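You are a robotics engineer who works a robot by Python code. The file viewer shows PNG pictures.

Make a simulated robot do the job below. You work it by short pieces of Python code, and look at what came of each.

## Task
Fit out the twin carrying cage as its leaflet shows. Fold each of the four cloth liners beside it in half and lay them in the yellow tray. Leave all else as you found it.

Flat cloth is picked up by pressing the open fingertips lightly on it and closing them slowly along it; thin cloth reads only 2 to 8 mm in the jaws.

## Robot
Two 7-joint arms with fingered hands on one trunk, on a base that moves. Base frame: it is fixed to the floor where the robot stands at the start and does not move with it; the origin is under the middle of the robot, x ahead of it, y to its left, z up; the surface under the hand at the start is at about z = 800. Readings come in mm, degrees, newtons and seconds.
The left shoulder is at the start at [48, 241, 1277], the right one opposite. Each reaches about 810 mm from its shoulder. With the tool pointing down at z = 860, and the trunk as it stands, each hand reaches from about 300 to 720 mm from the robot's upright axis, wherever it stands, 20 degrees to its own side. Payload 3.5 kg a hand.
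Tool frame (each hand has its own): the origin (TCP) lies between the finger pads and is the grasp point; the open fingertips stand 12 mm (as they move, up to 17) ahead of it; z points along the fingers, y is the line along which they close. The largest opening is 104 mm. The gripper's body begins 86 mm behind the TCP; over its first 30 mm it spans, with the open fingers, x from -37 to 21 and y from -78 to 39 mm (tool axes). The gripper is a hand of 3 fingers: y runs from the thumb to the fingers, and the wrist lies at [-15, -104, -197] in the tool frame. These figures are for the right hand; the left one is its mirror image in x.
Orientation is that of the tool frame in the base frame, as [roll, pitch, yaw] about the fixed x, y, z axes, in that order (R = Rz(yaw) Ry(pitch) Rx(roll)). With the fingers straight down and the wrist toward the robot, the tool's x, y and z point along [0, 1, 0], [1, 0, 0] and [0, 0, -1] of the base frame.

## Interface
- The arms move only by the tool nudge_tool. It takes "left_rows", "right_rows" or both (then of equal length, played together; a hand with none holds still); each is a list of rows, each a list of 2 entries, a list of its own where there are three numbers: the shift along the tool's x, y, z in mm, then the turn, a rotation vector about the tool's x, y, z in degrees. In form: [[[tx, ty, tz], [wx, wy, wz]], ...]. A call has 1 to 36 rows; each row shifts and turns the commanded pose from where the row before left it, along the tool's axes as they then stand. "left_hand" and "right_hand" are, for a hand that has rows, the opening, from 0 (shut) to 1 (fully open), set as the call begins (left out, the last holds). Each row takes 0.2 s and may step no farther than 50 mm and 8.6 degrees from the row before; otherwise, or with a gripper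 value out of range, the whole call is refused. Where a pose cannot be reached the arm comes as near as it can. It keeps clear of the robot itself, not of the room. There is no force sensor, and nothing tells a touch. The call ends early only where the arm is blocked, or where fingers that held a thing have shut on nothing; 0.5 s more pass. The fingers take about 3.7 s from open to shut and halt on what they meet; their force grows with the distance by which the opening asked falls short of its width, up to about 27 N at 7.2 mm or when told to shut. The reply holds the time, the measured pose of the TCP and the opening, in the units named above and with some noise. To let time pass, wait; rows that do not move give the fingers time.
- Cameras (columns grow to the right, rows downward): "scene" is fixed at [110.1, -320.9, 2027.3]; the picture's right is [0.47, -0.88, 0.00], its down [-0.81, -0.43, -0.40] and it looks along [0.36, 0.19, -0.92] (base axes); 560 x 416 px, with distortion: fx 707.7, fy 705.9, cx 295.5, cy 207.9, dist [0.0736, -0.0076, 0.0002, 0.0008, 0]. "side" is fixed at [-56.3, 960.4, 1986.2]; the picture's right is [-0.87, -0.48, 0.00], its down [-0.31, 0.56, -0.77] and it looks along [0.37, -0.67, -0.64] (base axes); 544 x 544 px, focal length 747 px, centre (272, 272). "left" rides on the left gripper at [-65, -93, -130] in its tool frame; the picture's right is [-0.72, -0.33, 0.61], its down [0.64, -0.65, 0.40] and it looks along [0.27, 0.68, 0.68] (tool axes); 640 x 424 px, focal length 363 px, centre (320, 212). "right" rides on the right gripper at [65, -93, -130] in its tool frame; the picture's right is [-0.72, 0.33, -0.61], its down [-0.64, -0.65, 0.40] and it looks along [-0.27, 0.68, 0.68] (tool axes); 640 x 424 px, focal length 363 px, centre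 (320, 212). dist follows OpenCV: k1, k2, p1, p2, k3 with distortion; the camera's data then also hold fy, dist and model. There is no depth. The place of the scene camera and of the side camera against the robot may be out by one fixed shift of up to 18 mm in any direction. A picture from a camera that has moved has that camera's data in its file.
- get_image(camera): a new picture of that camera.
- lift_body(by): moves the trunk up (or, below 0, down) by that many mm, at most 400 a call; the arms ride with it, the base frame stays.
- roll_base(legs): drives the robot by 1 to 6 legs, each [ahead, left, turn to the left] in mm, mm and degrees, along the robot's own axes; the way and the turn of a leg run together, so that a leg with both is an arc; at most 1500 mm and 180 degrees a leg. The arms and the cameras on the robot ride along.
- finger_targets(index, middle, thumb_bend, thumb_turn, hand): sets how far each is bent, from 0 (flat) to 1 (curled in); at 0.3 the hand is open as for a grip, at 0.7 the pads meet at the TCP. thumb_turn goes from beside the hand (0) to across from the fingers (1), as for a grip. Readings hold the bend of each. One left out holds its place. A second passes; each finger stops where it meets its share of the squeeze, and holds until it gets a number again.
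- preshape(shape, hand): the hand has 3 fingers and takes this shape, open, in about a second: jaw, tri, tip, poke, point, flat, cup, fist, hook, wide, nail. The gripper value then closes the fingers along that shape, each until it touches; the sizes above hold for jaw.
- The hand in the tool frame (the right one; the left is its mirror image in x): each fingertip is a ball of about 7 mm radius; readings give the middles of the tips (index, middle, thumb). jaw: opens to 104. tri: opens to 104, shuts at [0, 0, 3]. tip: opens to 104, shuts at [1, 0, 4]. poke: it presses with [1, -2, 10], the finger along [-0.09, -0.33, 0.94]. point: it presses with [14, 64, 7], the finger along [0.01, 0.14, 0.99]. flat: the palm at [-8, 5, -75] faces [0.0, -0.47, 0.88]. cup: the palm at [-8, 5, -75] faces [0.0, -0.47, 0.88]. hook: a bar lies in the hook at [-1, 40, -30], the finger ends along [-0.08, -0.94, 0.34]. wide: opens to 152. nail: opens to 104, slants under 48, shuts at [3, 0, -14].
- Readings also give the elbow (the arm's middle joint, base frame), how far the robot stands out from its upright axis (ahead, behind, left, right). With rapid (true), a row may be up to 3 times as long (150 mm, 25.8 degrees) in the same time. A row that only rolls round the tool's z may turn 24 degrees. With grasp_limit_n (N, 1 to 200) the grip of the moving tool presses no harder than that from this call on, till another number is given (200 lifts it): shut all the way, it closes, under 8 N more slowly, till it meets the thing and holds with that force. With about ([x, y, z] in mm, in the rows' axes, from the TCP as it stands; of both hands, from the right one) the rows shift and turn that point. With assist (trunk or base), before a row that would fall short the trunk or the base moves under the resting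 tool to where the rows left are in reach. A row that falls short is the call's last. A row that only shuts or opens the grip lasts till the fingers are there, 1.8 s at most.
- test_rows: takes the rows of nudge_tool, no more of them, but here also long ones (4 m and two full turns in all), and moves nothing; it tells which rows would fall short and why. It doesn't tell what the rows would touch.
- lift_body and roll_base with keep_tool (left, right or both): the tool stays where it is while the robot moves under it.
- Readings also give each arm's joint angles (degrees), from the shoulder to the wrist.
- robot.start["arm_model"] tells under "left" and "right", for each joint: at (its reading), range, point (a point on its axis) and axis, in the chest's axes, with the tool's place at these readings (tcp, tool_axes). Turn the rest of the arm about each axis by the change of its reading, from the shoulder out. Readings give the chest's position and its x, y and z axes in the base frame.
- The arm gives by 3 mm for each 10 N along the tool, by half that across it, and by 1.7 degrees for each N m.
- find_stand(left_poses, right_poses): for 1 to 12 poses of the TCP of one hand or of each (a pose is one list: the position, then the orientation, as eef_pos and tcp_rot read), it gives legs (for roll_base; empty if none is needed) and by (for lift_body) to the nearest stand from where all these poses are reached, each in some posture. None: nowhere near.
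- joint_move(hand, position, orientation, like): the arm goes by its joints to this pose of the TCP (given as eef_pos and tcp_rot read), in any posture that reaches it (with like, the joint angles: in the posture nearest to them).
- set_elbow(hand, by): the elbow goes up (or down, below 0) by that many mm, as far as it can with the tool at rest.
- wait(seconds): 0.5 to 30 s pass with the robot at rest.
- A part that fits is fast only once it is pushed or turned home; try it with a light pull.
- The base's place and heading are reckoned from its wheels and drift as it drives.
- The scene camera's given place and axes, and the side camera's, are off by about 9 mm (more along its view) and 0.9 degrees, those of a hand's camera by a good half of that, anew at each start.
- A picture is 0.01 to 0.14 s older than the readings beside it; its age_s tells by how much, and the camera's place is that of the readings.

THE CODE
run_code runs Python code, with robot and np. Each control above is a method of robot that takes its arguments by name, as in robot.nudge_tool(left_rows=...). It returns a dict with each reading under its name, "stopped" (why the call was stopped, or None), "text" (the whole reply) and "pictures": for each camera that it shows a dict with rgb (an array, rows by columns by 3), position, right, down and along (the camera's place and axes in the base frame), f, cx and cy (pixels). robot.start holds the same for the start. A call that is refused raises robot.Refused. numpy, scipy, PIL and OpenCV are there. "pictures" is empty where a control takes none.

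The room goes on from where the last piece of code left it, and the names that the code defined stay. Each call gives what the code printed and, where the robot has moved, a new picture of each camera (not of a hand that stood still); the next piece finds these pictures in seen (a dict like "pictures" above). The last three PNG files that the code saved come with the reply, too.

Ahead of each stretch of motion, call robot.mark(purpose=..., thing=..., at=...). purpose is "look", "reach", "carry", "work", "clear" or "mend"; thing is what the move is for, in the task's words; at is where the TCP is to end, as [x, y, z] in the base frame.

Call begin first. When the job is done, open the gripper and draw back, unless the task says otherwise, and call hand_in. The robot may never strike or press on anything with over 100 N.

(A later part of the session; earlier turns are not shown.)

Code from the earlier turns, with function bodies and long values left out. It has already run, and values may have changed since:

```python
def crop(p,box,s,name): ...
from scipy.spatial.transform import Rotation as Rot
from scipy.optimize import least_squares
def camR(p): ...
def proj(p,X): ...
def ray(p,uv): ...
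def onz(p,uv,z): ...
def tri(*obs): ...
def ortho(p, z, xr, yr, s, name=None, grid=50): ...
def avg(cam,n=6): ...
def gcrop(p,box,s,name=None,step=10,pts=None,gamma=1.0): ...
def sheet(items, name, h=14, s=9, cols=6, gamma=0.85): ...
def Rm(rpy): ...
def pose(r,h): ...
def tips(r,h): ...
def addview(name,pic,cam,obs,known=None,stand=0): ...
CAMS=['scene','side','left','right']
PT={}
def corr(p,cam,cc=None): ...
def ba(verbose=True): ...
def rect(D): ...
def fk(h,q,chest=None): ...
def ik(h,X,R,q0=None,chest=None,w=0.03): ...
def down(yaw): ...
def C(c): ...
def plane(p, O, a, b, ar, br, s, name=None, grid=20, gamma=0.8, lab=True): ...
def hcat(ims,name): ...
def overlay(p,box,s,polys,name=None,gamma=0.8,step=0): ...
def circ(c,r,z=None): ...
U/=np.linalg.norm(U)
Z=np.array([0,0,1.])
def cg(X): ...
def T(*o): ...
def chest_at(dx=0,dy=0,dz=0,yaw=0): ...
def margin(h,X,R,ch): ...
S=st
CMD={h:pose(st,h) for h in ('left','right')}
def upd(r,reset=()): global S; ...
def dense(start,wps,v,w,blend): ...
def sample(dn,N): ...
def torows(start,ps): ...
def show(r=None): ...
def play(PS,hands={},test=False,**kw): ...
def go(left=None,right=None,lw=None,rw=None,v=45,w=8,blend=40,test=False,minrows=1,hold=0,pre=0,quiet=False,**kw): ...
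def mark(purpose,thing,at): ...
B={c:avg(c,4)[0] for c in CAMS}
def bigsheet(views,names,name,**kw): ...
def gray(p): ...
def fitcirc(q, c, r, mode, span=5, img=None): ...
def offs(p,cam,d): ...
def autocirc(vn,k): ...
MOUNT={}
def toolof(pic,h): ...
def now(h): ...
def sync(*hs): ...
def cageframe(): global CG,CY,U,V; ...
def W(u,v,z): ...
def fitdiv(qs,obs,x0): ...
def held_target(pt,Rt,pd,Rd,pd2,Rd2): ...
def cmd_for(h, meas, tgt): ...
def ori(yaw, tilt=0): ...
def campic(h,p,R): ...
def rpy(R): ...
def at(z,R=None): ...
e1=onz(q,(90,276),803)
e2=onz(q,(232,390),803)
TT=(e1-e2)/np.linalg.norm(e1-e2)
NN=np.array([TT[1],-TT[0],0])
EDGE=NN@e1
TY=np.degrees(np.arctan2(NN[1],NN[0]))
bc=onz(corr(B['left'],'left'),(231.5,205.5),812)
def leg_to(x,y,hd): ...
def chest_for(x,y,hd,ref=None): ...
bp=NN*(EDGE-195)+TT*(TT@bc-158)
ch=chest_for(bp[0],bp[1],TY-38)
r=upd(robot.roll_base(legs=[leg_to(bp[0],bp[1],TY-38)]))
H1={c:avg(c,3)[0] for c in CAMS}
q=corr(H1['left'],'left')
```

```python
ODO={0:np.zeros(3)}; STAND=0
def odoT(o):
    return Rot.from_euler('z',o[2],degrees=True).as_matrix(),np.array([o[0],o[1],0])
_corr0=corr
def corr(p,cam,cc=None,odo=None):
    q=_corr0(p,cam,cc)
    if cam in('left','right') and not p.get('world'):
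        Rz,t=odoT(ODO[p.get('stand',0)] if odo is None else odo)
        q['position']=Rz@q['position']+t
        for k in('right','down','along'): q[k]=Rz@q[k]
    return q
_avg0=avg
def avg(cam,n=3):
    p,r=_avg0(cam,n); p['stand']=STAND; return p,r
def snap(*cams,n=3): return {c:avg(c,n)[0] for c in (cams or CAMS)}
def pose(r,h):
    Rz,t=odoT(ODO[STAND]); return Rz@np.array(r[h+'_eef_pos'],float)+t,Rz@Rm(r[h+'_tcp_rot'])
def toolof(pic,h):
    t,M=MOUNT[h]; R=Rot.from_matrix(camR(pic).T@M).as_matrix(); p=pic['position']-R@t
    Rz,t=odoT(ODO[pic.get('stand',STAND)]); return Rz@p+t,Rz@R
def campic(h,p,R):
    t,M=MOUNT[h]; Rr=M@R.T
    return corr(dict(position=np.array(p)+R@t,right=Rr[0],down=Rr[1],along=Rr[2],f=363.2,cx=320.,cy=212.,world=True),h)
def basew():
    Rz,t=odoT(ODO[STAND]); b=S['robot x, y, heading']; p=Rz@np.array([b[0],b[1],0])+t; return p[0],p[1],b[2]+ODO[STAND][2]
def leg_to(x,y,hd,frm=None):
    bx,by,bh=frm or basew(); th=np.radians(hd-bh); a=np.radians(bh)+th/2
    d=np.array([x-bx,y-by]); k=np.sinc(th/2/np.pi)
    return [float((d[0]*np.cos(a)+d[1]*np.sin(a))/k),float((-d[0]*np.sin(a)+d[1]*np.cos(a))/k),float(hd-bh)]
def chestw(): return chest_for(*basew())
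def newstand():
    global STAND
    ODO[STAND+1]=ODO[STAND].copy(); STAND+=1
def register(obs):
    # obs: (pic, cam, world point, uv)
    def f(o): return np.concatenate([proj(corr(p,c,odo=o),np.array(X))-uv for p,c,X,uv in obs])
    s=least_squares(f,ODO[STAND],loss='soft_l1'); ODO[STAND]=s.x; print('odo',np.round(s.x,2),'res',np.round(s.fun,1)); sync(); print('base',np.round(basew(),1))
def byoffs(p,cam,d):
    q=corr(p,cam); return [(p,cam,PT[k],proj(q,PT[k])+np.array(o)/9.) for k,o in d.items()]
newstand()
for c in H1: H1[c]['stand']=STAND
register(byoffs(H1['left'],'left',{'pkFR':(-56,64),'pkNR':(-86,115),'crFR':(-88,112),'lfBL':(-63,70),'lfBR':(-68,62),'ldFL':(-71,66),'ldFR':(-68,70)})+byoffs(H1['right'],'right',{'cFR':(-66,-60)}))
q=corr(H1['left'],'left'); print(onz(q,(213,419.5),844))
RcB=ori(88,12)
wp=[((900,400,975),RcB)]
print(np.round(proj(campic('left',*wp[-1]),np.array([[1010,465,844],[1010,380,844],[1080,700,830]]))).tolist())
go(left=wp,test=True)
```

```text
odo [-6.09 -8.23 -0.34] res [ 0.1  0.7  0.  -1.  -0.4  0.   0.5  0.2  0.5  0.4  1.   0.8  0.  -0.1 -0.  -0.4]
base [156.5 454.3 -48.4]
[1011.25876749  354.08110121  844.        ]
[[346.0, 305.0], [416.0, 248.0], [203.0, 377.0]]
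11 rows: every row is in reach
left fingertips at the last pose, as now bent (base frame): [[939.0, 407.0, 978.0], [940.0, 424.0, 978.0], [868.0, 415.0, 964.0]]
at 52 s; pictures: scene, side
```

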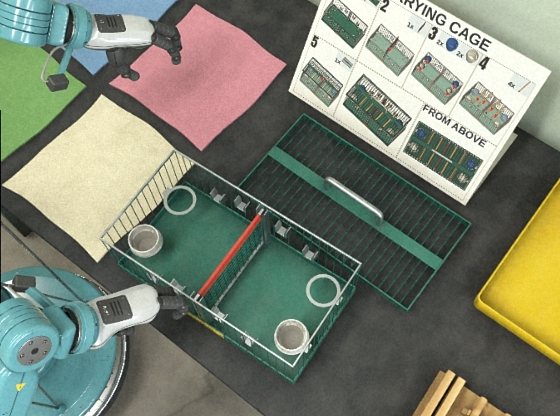

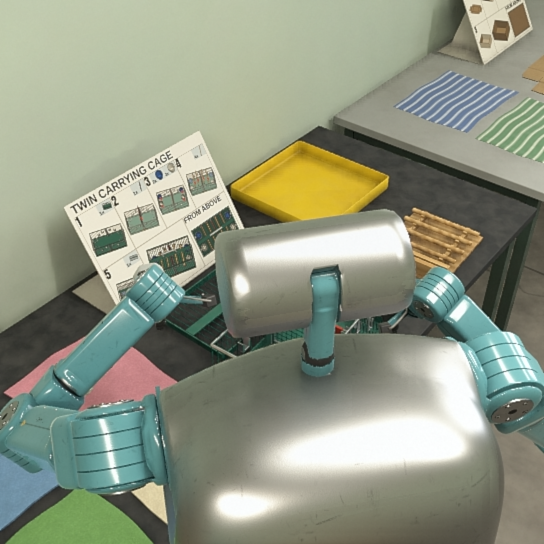

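```python
RcB=ori(84,12)
wp=[((975,468,925),RcB)]
print(np.round(proj(campic('left',*wp[-1]),np.array([[1010,465,844],[1010,380,844]]))).tolist())
go(left=wp,lw=76)
H2=snap('left'); SH2=S
```

```text
[[402.0, 300.0], [505.0, 211.0]]
t 54.8 stopped None base [160.0, 463.8, -48.1] chest [179.0, 438.7, 1262.1]
  left [975.18362144 469.0139979  924.        ] [168.0, 0.0, 84.3] w 77.0 err [ 0.2  1.  -1. ] 0.0 q [ 28.  59. -20.  73.  25. -52.  52.]
  right [ 260.17857958  -14.51784192 1006.        ] [171.9, 0.0, 51.9] w 56.2 err [-0.5  0.2  0.2] 0.1 q [ 15.  39. -13. 140.  28. -89.  29.]
at 55 s; pictures: scene, left, side
```

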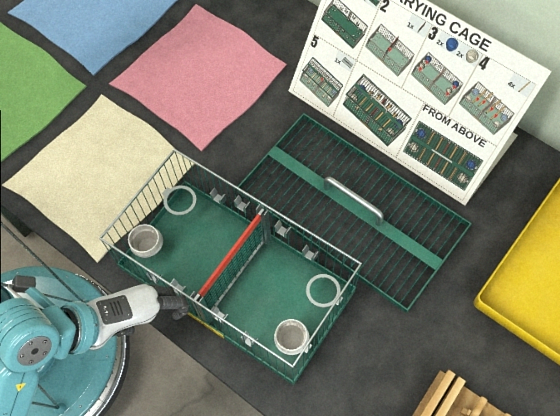

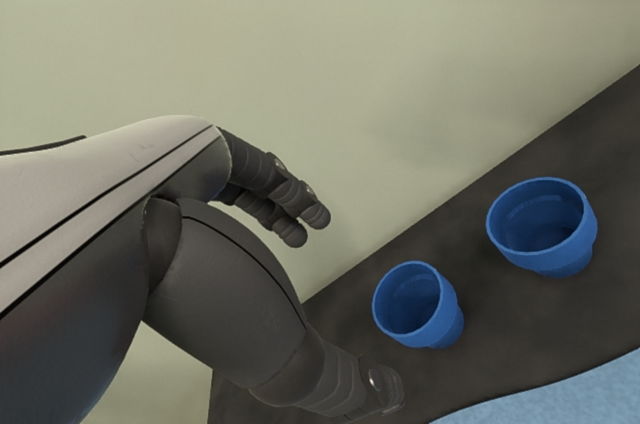

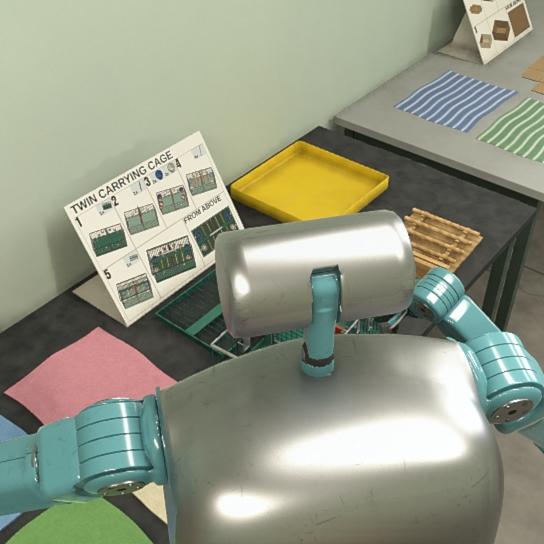

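```python
q=corr(H2['left'],'left'); blue=lambda p:p['rgb'][...,2].astype(float)
bA=fitcirc(q,onz(q,(408,296),844),25,'ridge',6,img=blue(q)); bB=fitcirc(q,onz(q,(535,213),844),25,'ridge',6,img=blue(q)); print(bA,bB)
pl=[]
for b in(bA[0],bB[0]): pl+=[circ(b,25),circ(b,26,826),circ(b,19,803)]
overlay(q,(350,160,620,370),5,pl,'a.png')
def griptcp(c,R,h,depth=9.0): return c+[0,0,-depth]-R@np.array([1.2 if h=='left' else -1.2,-1.5,3.5])
RcB=ori(84,12); tgA=griptcp(bA[0],RcB,'left'); print(tgA)
rg=PT['rFL']; Rp=ori(90+CY,12)
wp=[(tgA,RcB),(tgA+[-20,-10,120],RcB),(np.r_[rg[:2],1015],Rp),(np.r_[rg[:2],890],Rp)]
go(left=wp,test=True,blend=5)
ch=chestw()
for X,R in wp+[(griptcp(bB[0],RcB,'left'),RcB)]:
    qq,e=ik('left',X,R,chest=ch,w=0.02); print(np.round(X),np.round(qq),round(e,1),np.round(fk('left',qq,ch)[2][3]))
```

```text
(array([1009.42773654,  462.60293975,  844.        ]), 25.312607804973066, 72) (array([994.59395845, 374.04225198, 844.        ]), 25.22824011878903, 72)
[1010.03778164  461.33221149  838.73538414]
24 rows: every row is in reach
left fingertips at the last pose, as now bent (base frame): [[533.0, 100.0, 895.0], [536.0, 116.0, 895.0], [446.0, 115.0, 877.0]]
[1010.  461.  839.] [ 42.  45. -26.  39.  22. -32.  42.] 0.0 [ 624.  593. 1097.]
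[990. 451. 959.] [ 36.  57. -21.  71.  26. -56.  47.] 0.0 [ 629.  654. 1128.]
[ 485.   98. 1015.] [  94.   -2. -103.   90.   54. -112.  132.] 0.0 [ 537.  322. 1248.]
[485.  98. 890.] [  61.   -3.  -87.   78.   13. -112.  115.] 0.1 [ 501.  359. 1093.]
[995. 373. 839.] [ 51.  35. -30.  33.  10. -36.  50.] 0.0 [ 622.  530. 1099.]
at 55 s; pictures: scene, side, a.png
```

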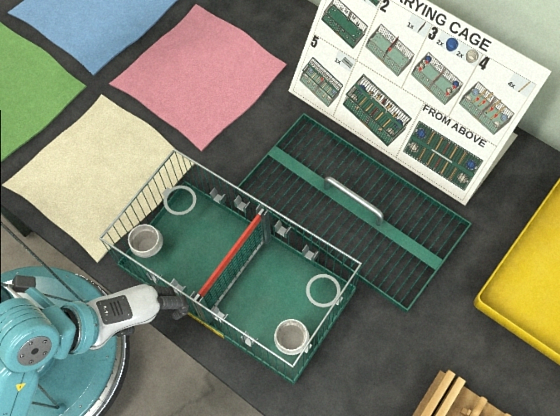

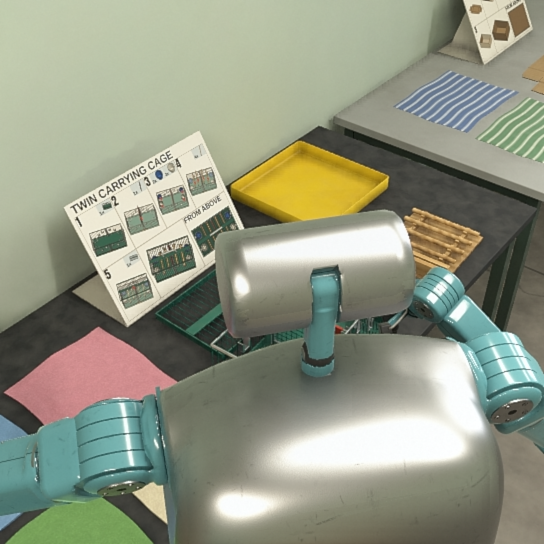

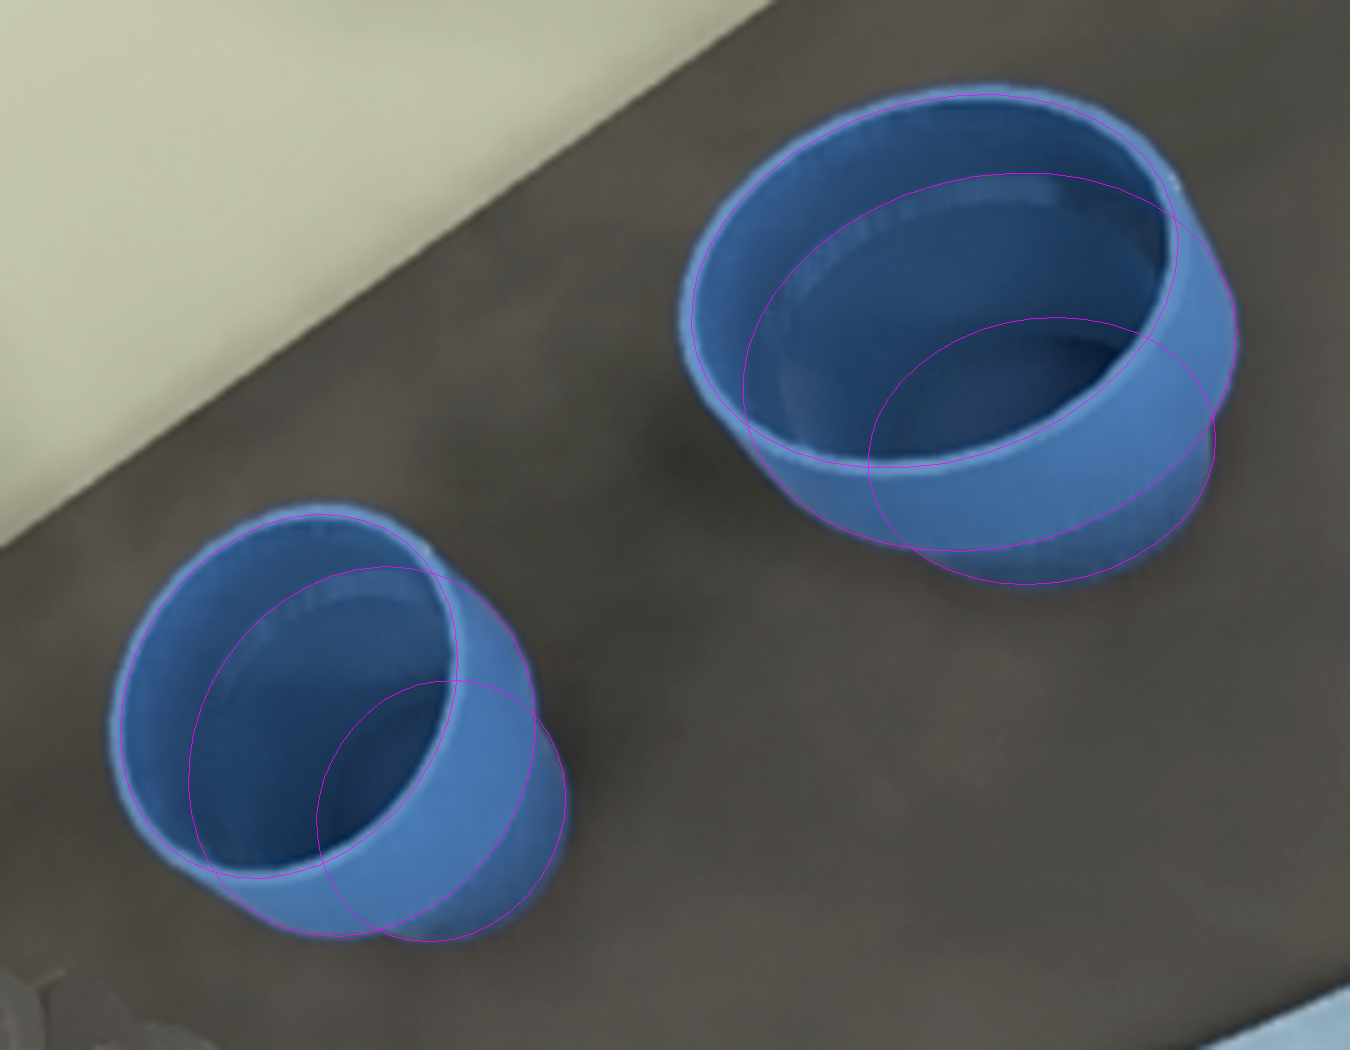

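```python
for yw in (74,70,64):
    for z in (1010,890):
        qq,e=ik('left',np.r_[rg[:2],z],ori(yw,12),chest=ch,w=0.02); print(yw,z,np.round(qq),round(e,1),np.round(fk('left',qq,ch)[2][3]))
sync('left')
tgA=griptcp(bA[0],RcB,'left',9.3)
mark('reach','blue cup',tgA)
go(left=[(tgA+[-3,0,35],RcB),(tgA,RcB)],v=30,lw=72,blend=20,quiet=True)
go(left=[],lw=0,grasp_limit_n=9,minrows=2)
print(S['left_fingertips'])
H3=snap('left'); q=corr(H3['left'],'left'); b2=fitcirc(q,bA[0],25,'ridge',6,img=blue(q)); print(b2)
overlay(q,(220,170,440,400),4,[circ(b2[0],25),circ(b2[0],26,826),circ(b2[0],19,803)],'a.png')
```

```text
74 1010 [  88.    3.  -98.   97.   42. -112.  122.] 0.0 [ 556.  339. 1220.]
74 890 [  36.   -6.  -58.   85.  -27. -104.   81.] 0.0 [ 438.  414. 1012.]
70 1010 [  85.    5.  -95.   99.   37. -112.  117.] 0.1 [ 563.  348. 1206.]
70 890 [  35.   -4.  -58.   88.  -26. -101.   78.] 0.0 [ 443.  422. 1009.]
64 1010 [  79.    8.  -89.  103.   28. -112.  107.] 0.1 [ 570.  363. 1177.]
64 890 [ 34.  -1. -58.  92. -25. -98.  74.] 0.0 [ 450.  434. 1004.]
t 58.3 stopped None base [160.0, 463.8, -48.1] chest [179.1, 438.6, 1262.1]
  left [1009.73814114  461.3071718   838.2       ] [167.9, -0.1, 84.3] w 44.3 err [-0.3 -0.  -0.2] 0.1 q [ 42.  44. -25.  40.  21. -32.  41.]
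  right [ 260.27857779  -14.51844007 1006.        ] [171.9, 0.0, 51.9] w 56.2 err [-0.4  0.2  0.2] 0.1 q [ 15.  39. -13. 140.  28. -89.  29.]
[[-6.3, 28.9, 4.1], [11.0, 27.3, 4.3], [-0.1, -32.8, 2.1]]
(array([1009.56090575,  463.90298144,  844.        ]), 26.47523686008436, 42)
at 58 s; pictures: scene, left, side, a.png
```

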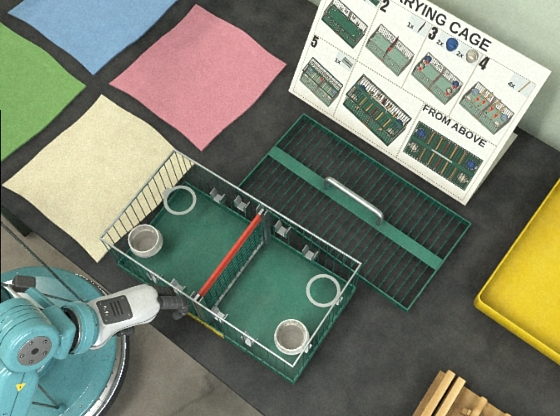

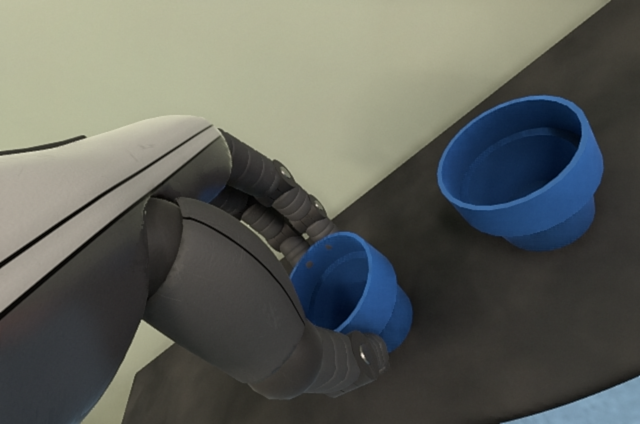

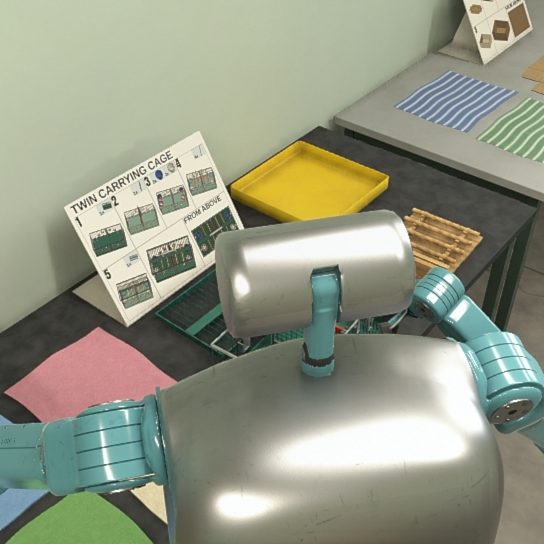

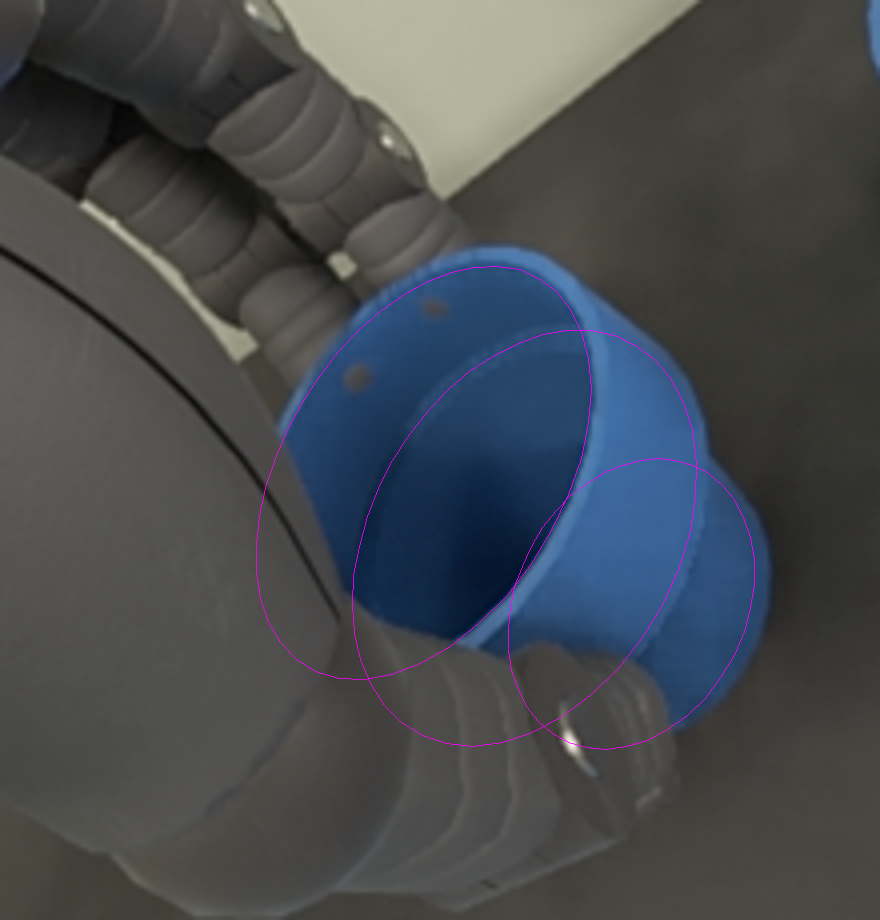

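```python
pE,RE=toolof(H3['left'],'left'); cup_in=RE.T@(np.array([1009.5,462.5,844])-pE); ax_in=RE.T@Z; print(cup_in)
rg=PT['rFL'].copy(); Rc=ori(70,12)
mark('carry','blue cup',at(896))
c0=CMD['left']
wp=[(c0[0]+[-10,0,110],RcB),(at(1020)+[110,90,0],ori(72,12)),(at(1020),Rc),(at(985),Rc,25)]
r=go(left=wp,test=True,blend=[70,100,25])
def cupov(pic,h,box,name,s=5):
    q=corr(pic,h); p3,R3=toolof(pic,h); cc=p3+R3@cup_in; print('cup expected',np.round(cc,1),'ring',np.round(rg,1))
    return overlay(q,box,s,[circ(cc,25),circ(cc,26,cc[2]-18),circ(cc,19,cc[2]-41)]+[circ(PT[k],r) for k in('rFL','rFR') for r in(23,29)]+[[PT[k] for k in('cFL','cFR','cNR','cNL','cFL')]],name)
if 'every row' in r['text']:
    go(left=wp,blend=[70,100,25])
    H4=snap('left','scene','right'); cupov(H4['left'],'left',(200,0,640,424),'a.png',3.4)
```

```text
[ 1.25946533  0.64495186 -5.38961116]
19 rows: every row is in reach
left fingertips at the last pose, as now bent (base frame): [[516.0, 92.0, 982.0], [520.0, 108.0, 982.0], [461.0, 118.0, 970.0]]
t 62.6 stopped None base [160.0, 463.8, -48.1] chest [178.9, 438.8, 1262.9]
  left [484.94569607  96.33969435 979.7       ] [168.0, -0.1, 70.6] w 43.2 err [ 0.  -0.7  0.1] 0.3 q [  41.   -7.  -55.   96.  -25. -113.   69.]
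  right [ 260.17857958  -14.51784192 1006.        ] [171.9, 0.0, 51.9] w 56.2 err [-0.5  0.2  0.2] 0.1 q [ 15.  39. -13. 140.  28. -89.  29.]
cup expected [484.8  97.2 985.5] ring [484.9  98.4 875.6]
at 63 s; pictures: scene, left, side, a.png
```

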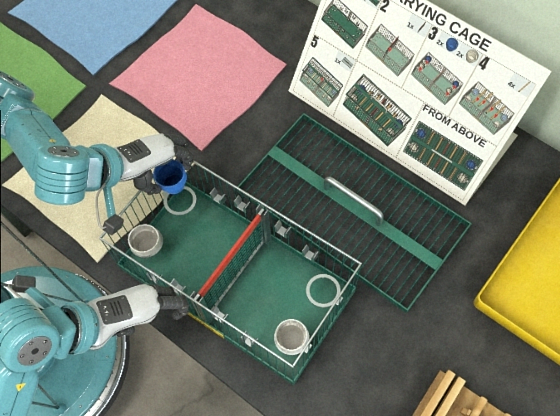

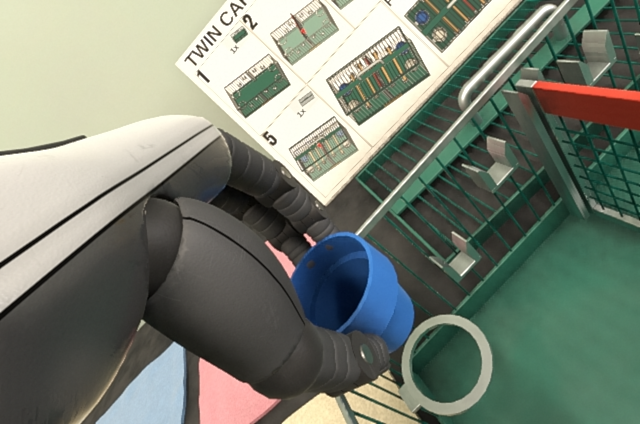

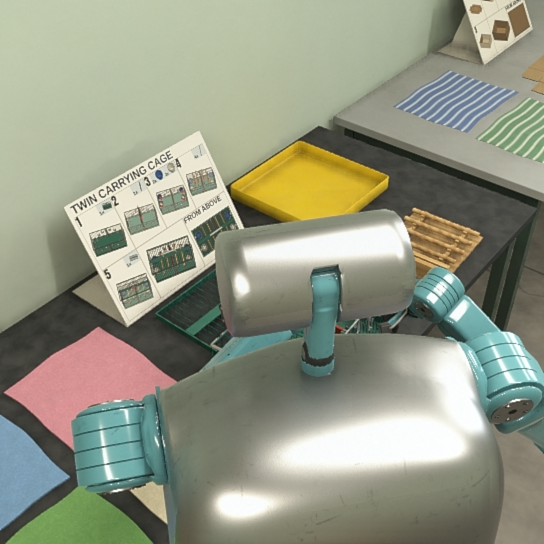

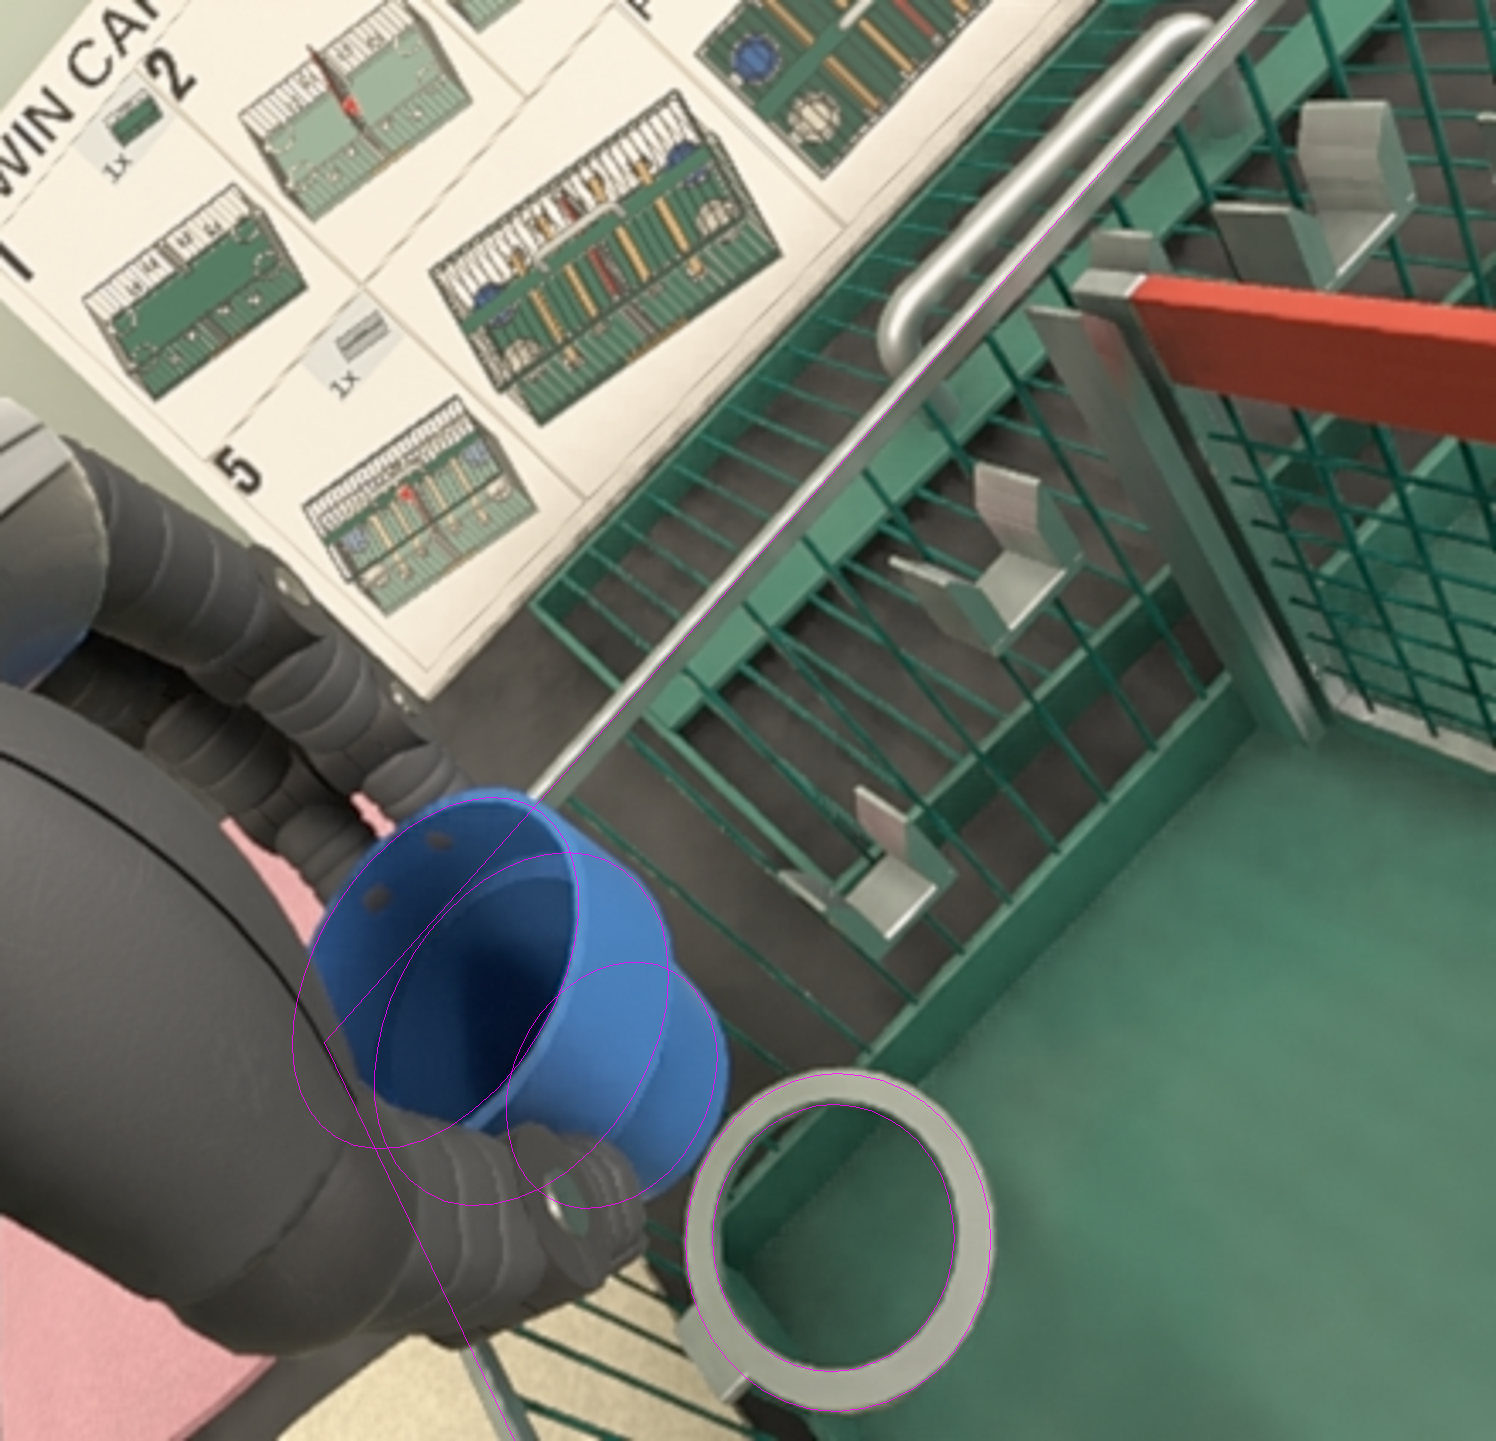

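```python
sync('left')
go(left=[(at(925)+[-0.3,0.5,0],Rc,25),(at(896.8)+[-0.3,0.5,0],Rc,12)],blend=3)
H5=snap('left','scene'); 
hcat([cupov(H5['left'],'left',(200,100,470,424),None,3.4),gcrop(H5['scene'],(130,140,230,240),8,step=0)],'a.png')
```

```text
t 64.0 stopped None base [160.0, 463.8, -48.1] chest [178.3, 438.8, 1262.6]
  left [484.2504938  97.1438671 894.2      ] [167.2, 0.1, 70.0] w 42.8 err [-0.4 -0.4  2.8] 0.9 q [  41.   -1.  -66.   88.  -18. -104.   85.]
  right [ 259.67918668  -14.41485296 1006.        ] [171.9, -0.1, 51.9] w 56.2 err [-1.   0.3  0.2] 0.0 q [ 15.  39. -13. 140.  28. -89.  29.]
cup expected [483.7  97.8 900. ] ring [484.9  98.4 875.6]
at 65 s; pictures: scene, left, side, a.png
```

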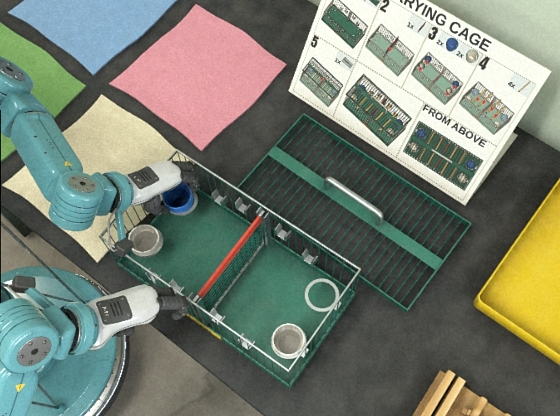

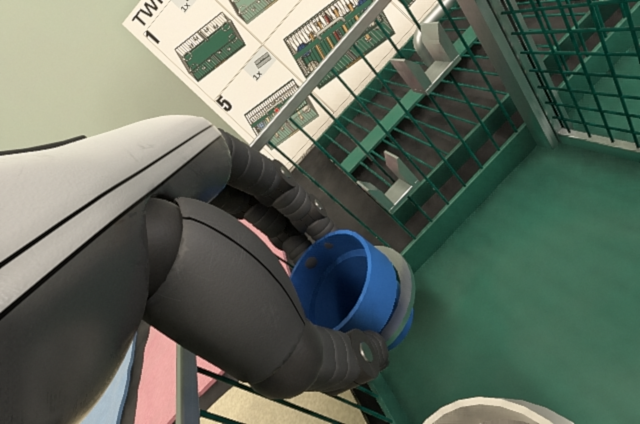

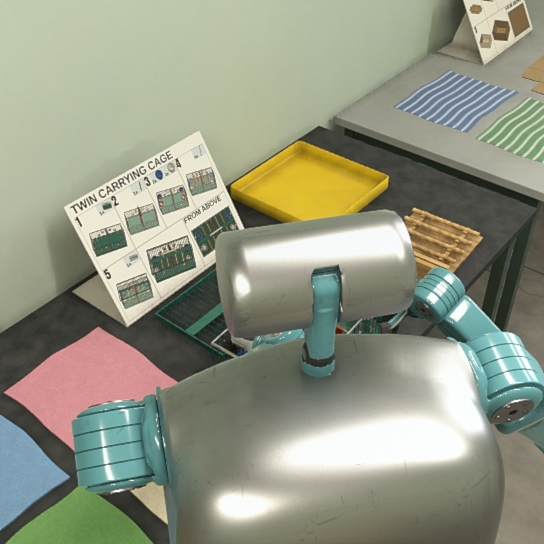

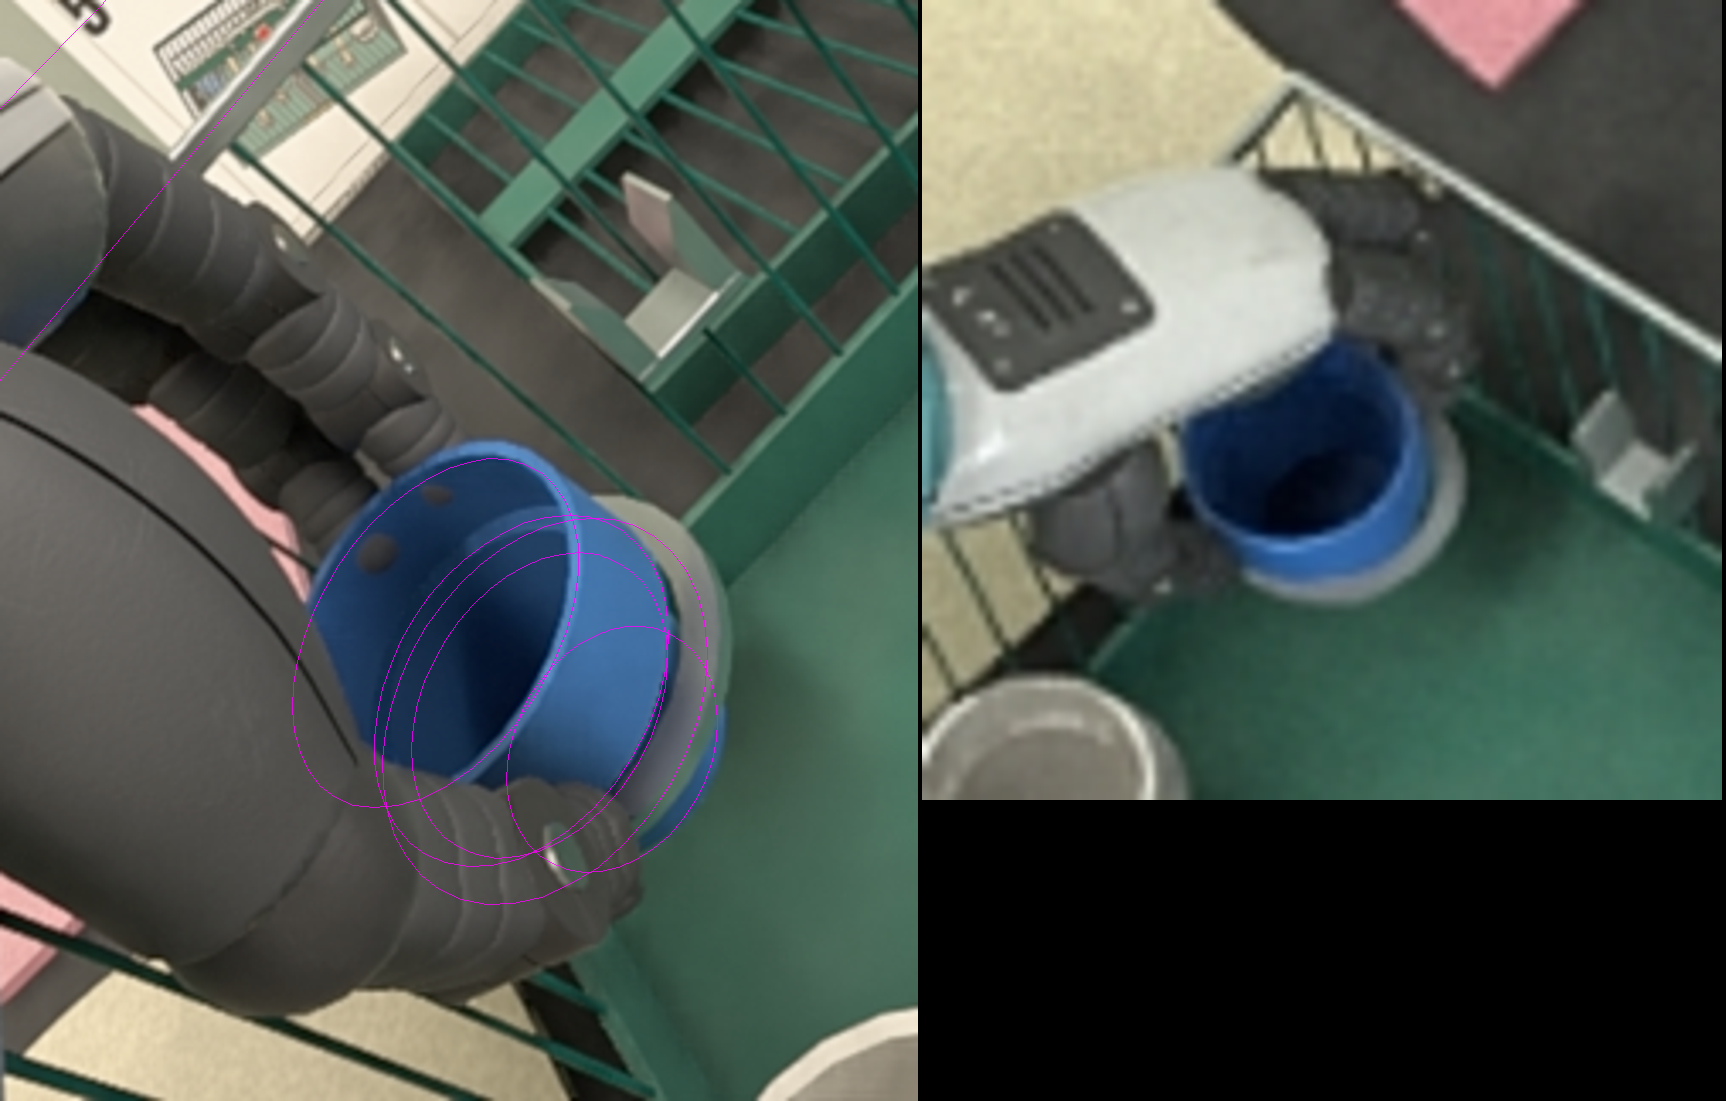

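```python
print(S['left_bend'],S['left_fingertips'])
mark('clear','blue cup',at(1020))
r=upd(robot.finger_targets(thumb_bend=0.43,hand='left')); show(); print(S['left_bend'],S['left_fingertips'])
H6=snap('left','scene')
hcat([cupov(H6['left'],'left',(200,100,470,424),None,3.4),gcrop(H6['scene'],(130,140,230,240),8,step=0)],'a.png')
```

```text
[0.53, 0.54, 0.54, 1.0] [[-5.9, 29.1, 4.7], [10.7, 27.9, 5.4], [-1.3, -32.1, 2.8]]
t 66.3 stopped None base [160.0, 463.8, -48.1] chest [178.4, 438.6, 1262.5]
  left [483.34751914  96.6492594  893.4       ] [167.3, 0.1, 69.8] w 62.3 err [-1.3 -0.9  2. ] 0.9 q [  41.   -1.  -66.   88.  -18. -104.   85.]
  right [ 259.77858674  -14.51544932 1006.        ] [171.9, -0.1, 51.9] w 56.2 err [-0.9  0.2  0.2] 0.0 q [ 15.  39. -13. 140.  28. -89.  29.]
[0.51, 0.52, 0.42, 1.0] [[-6.9, 30.6, 4.8], [9.5, 29.5, 5.1], [1.5, -46.1, 2.1]]
cup expected [483.7  97.9 898.8] ring [484.9  98.4 875.6]
at 67 s; pictures: scene, left, side, a.png
```

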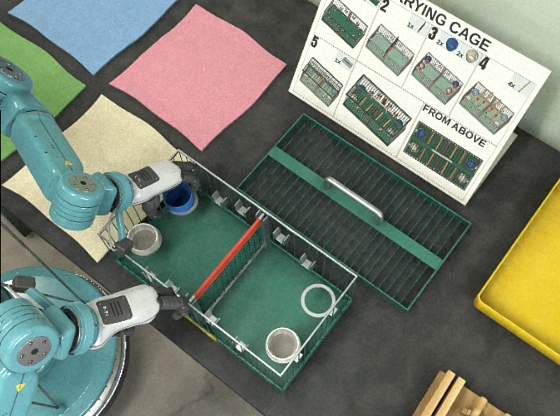

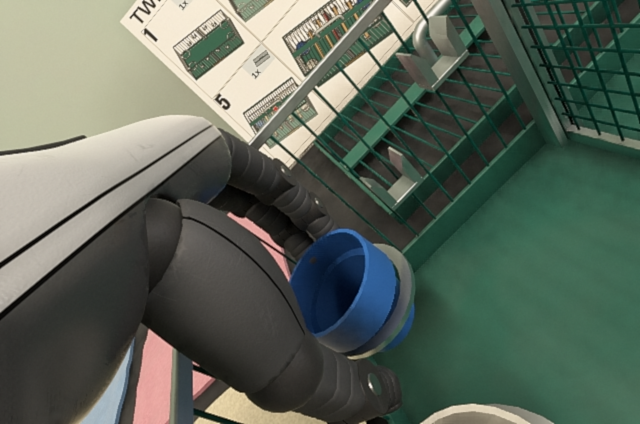

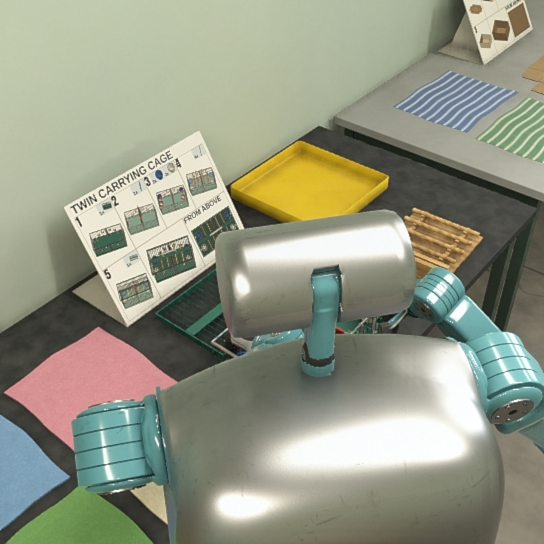

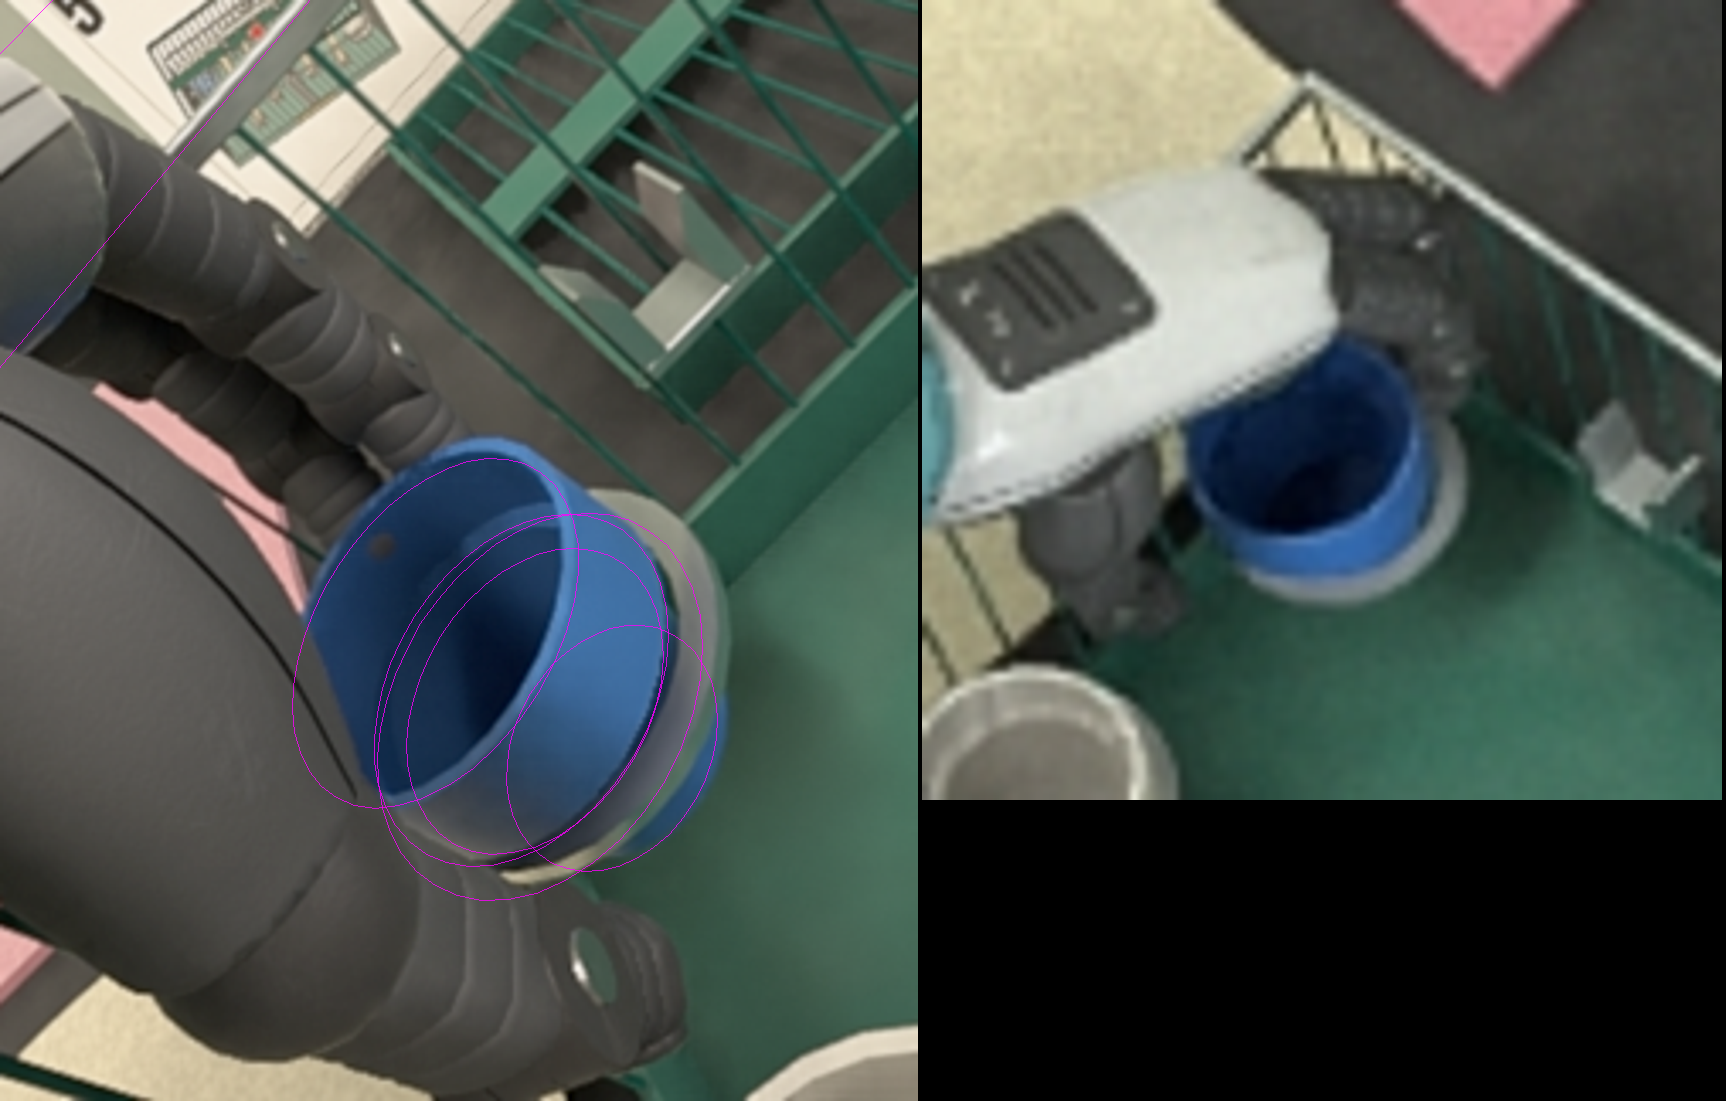

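```python
mark('mend','blue cup',pose(S,'left')[0])
p,R=pose(S,'left'); Pf=p+R@np.array([2,30,5])
# keep the present command offset, but take out the downward push
R2=ori(76,20); dR=R2@R.T; p2=Pf+dR@(p-Pf)+1.5*U
off=CMD['left'][0]-p; print(off)
go(left=[(p2,R2)],test=True)
go(left=[(p2,R2)],v=10,w=2.5)
print(S['left_bend'],S['left_fingertips'])
H7=snap('left','scene')
hcat([gcrop(H7['left'],(200,100,470,424),3.4,step=0),gcrop(H7['scene'],(130,140,230,240),8,step=0)],'a.png')
```

```text
[ 1.28762943  0.89885717 -2.00592826]
4 rows: every row is in reach
left fingertips at the last pose, as now bent (base frame): [[518.0, 90.0, 895.0], [521.0, 106.0, 894.0], [449.0, 115.0, 872.0]]
t 68.8 stopped None base [160.0, 463.8, -48.1] chest [179.1, 438.6, 1262.5]
  left [484.92535893  92.93975517 889.9       ] [160.0, 0.4, 76.4] w 61.2 err [ 0.4 -0.1  0.3] 0.4 q [  46.   -4.  -75.   80.  -18. -109.   97.]
  right [ 260.27857779  -14.51844007 1006.        ] [171.9, 0.0, 51.9] w 56.2 err [-0.4  0.2  0.2] 0.1 q [ 15.  39. -13. 140.  28. -89.  29.]
[0.51, 0.52, 0.44, 1.0] [[-7.0, 30.7, 4.7], [8.7, 29.2, 6.3], [1.2, -45.1, 1.9]]
at 69 s; pictures: scene, left, side, a.png
```

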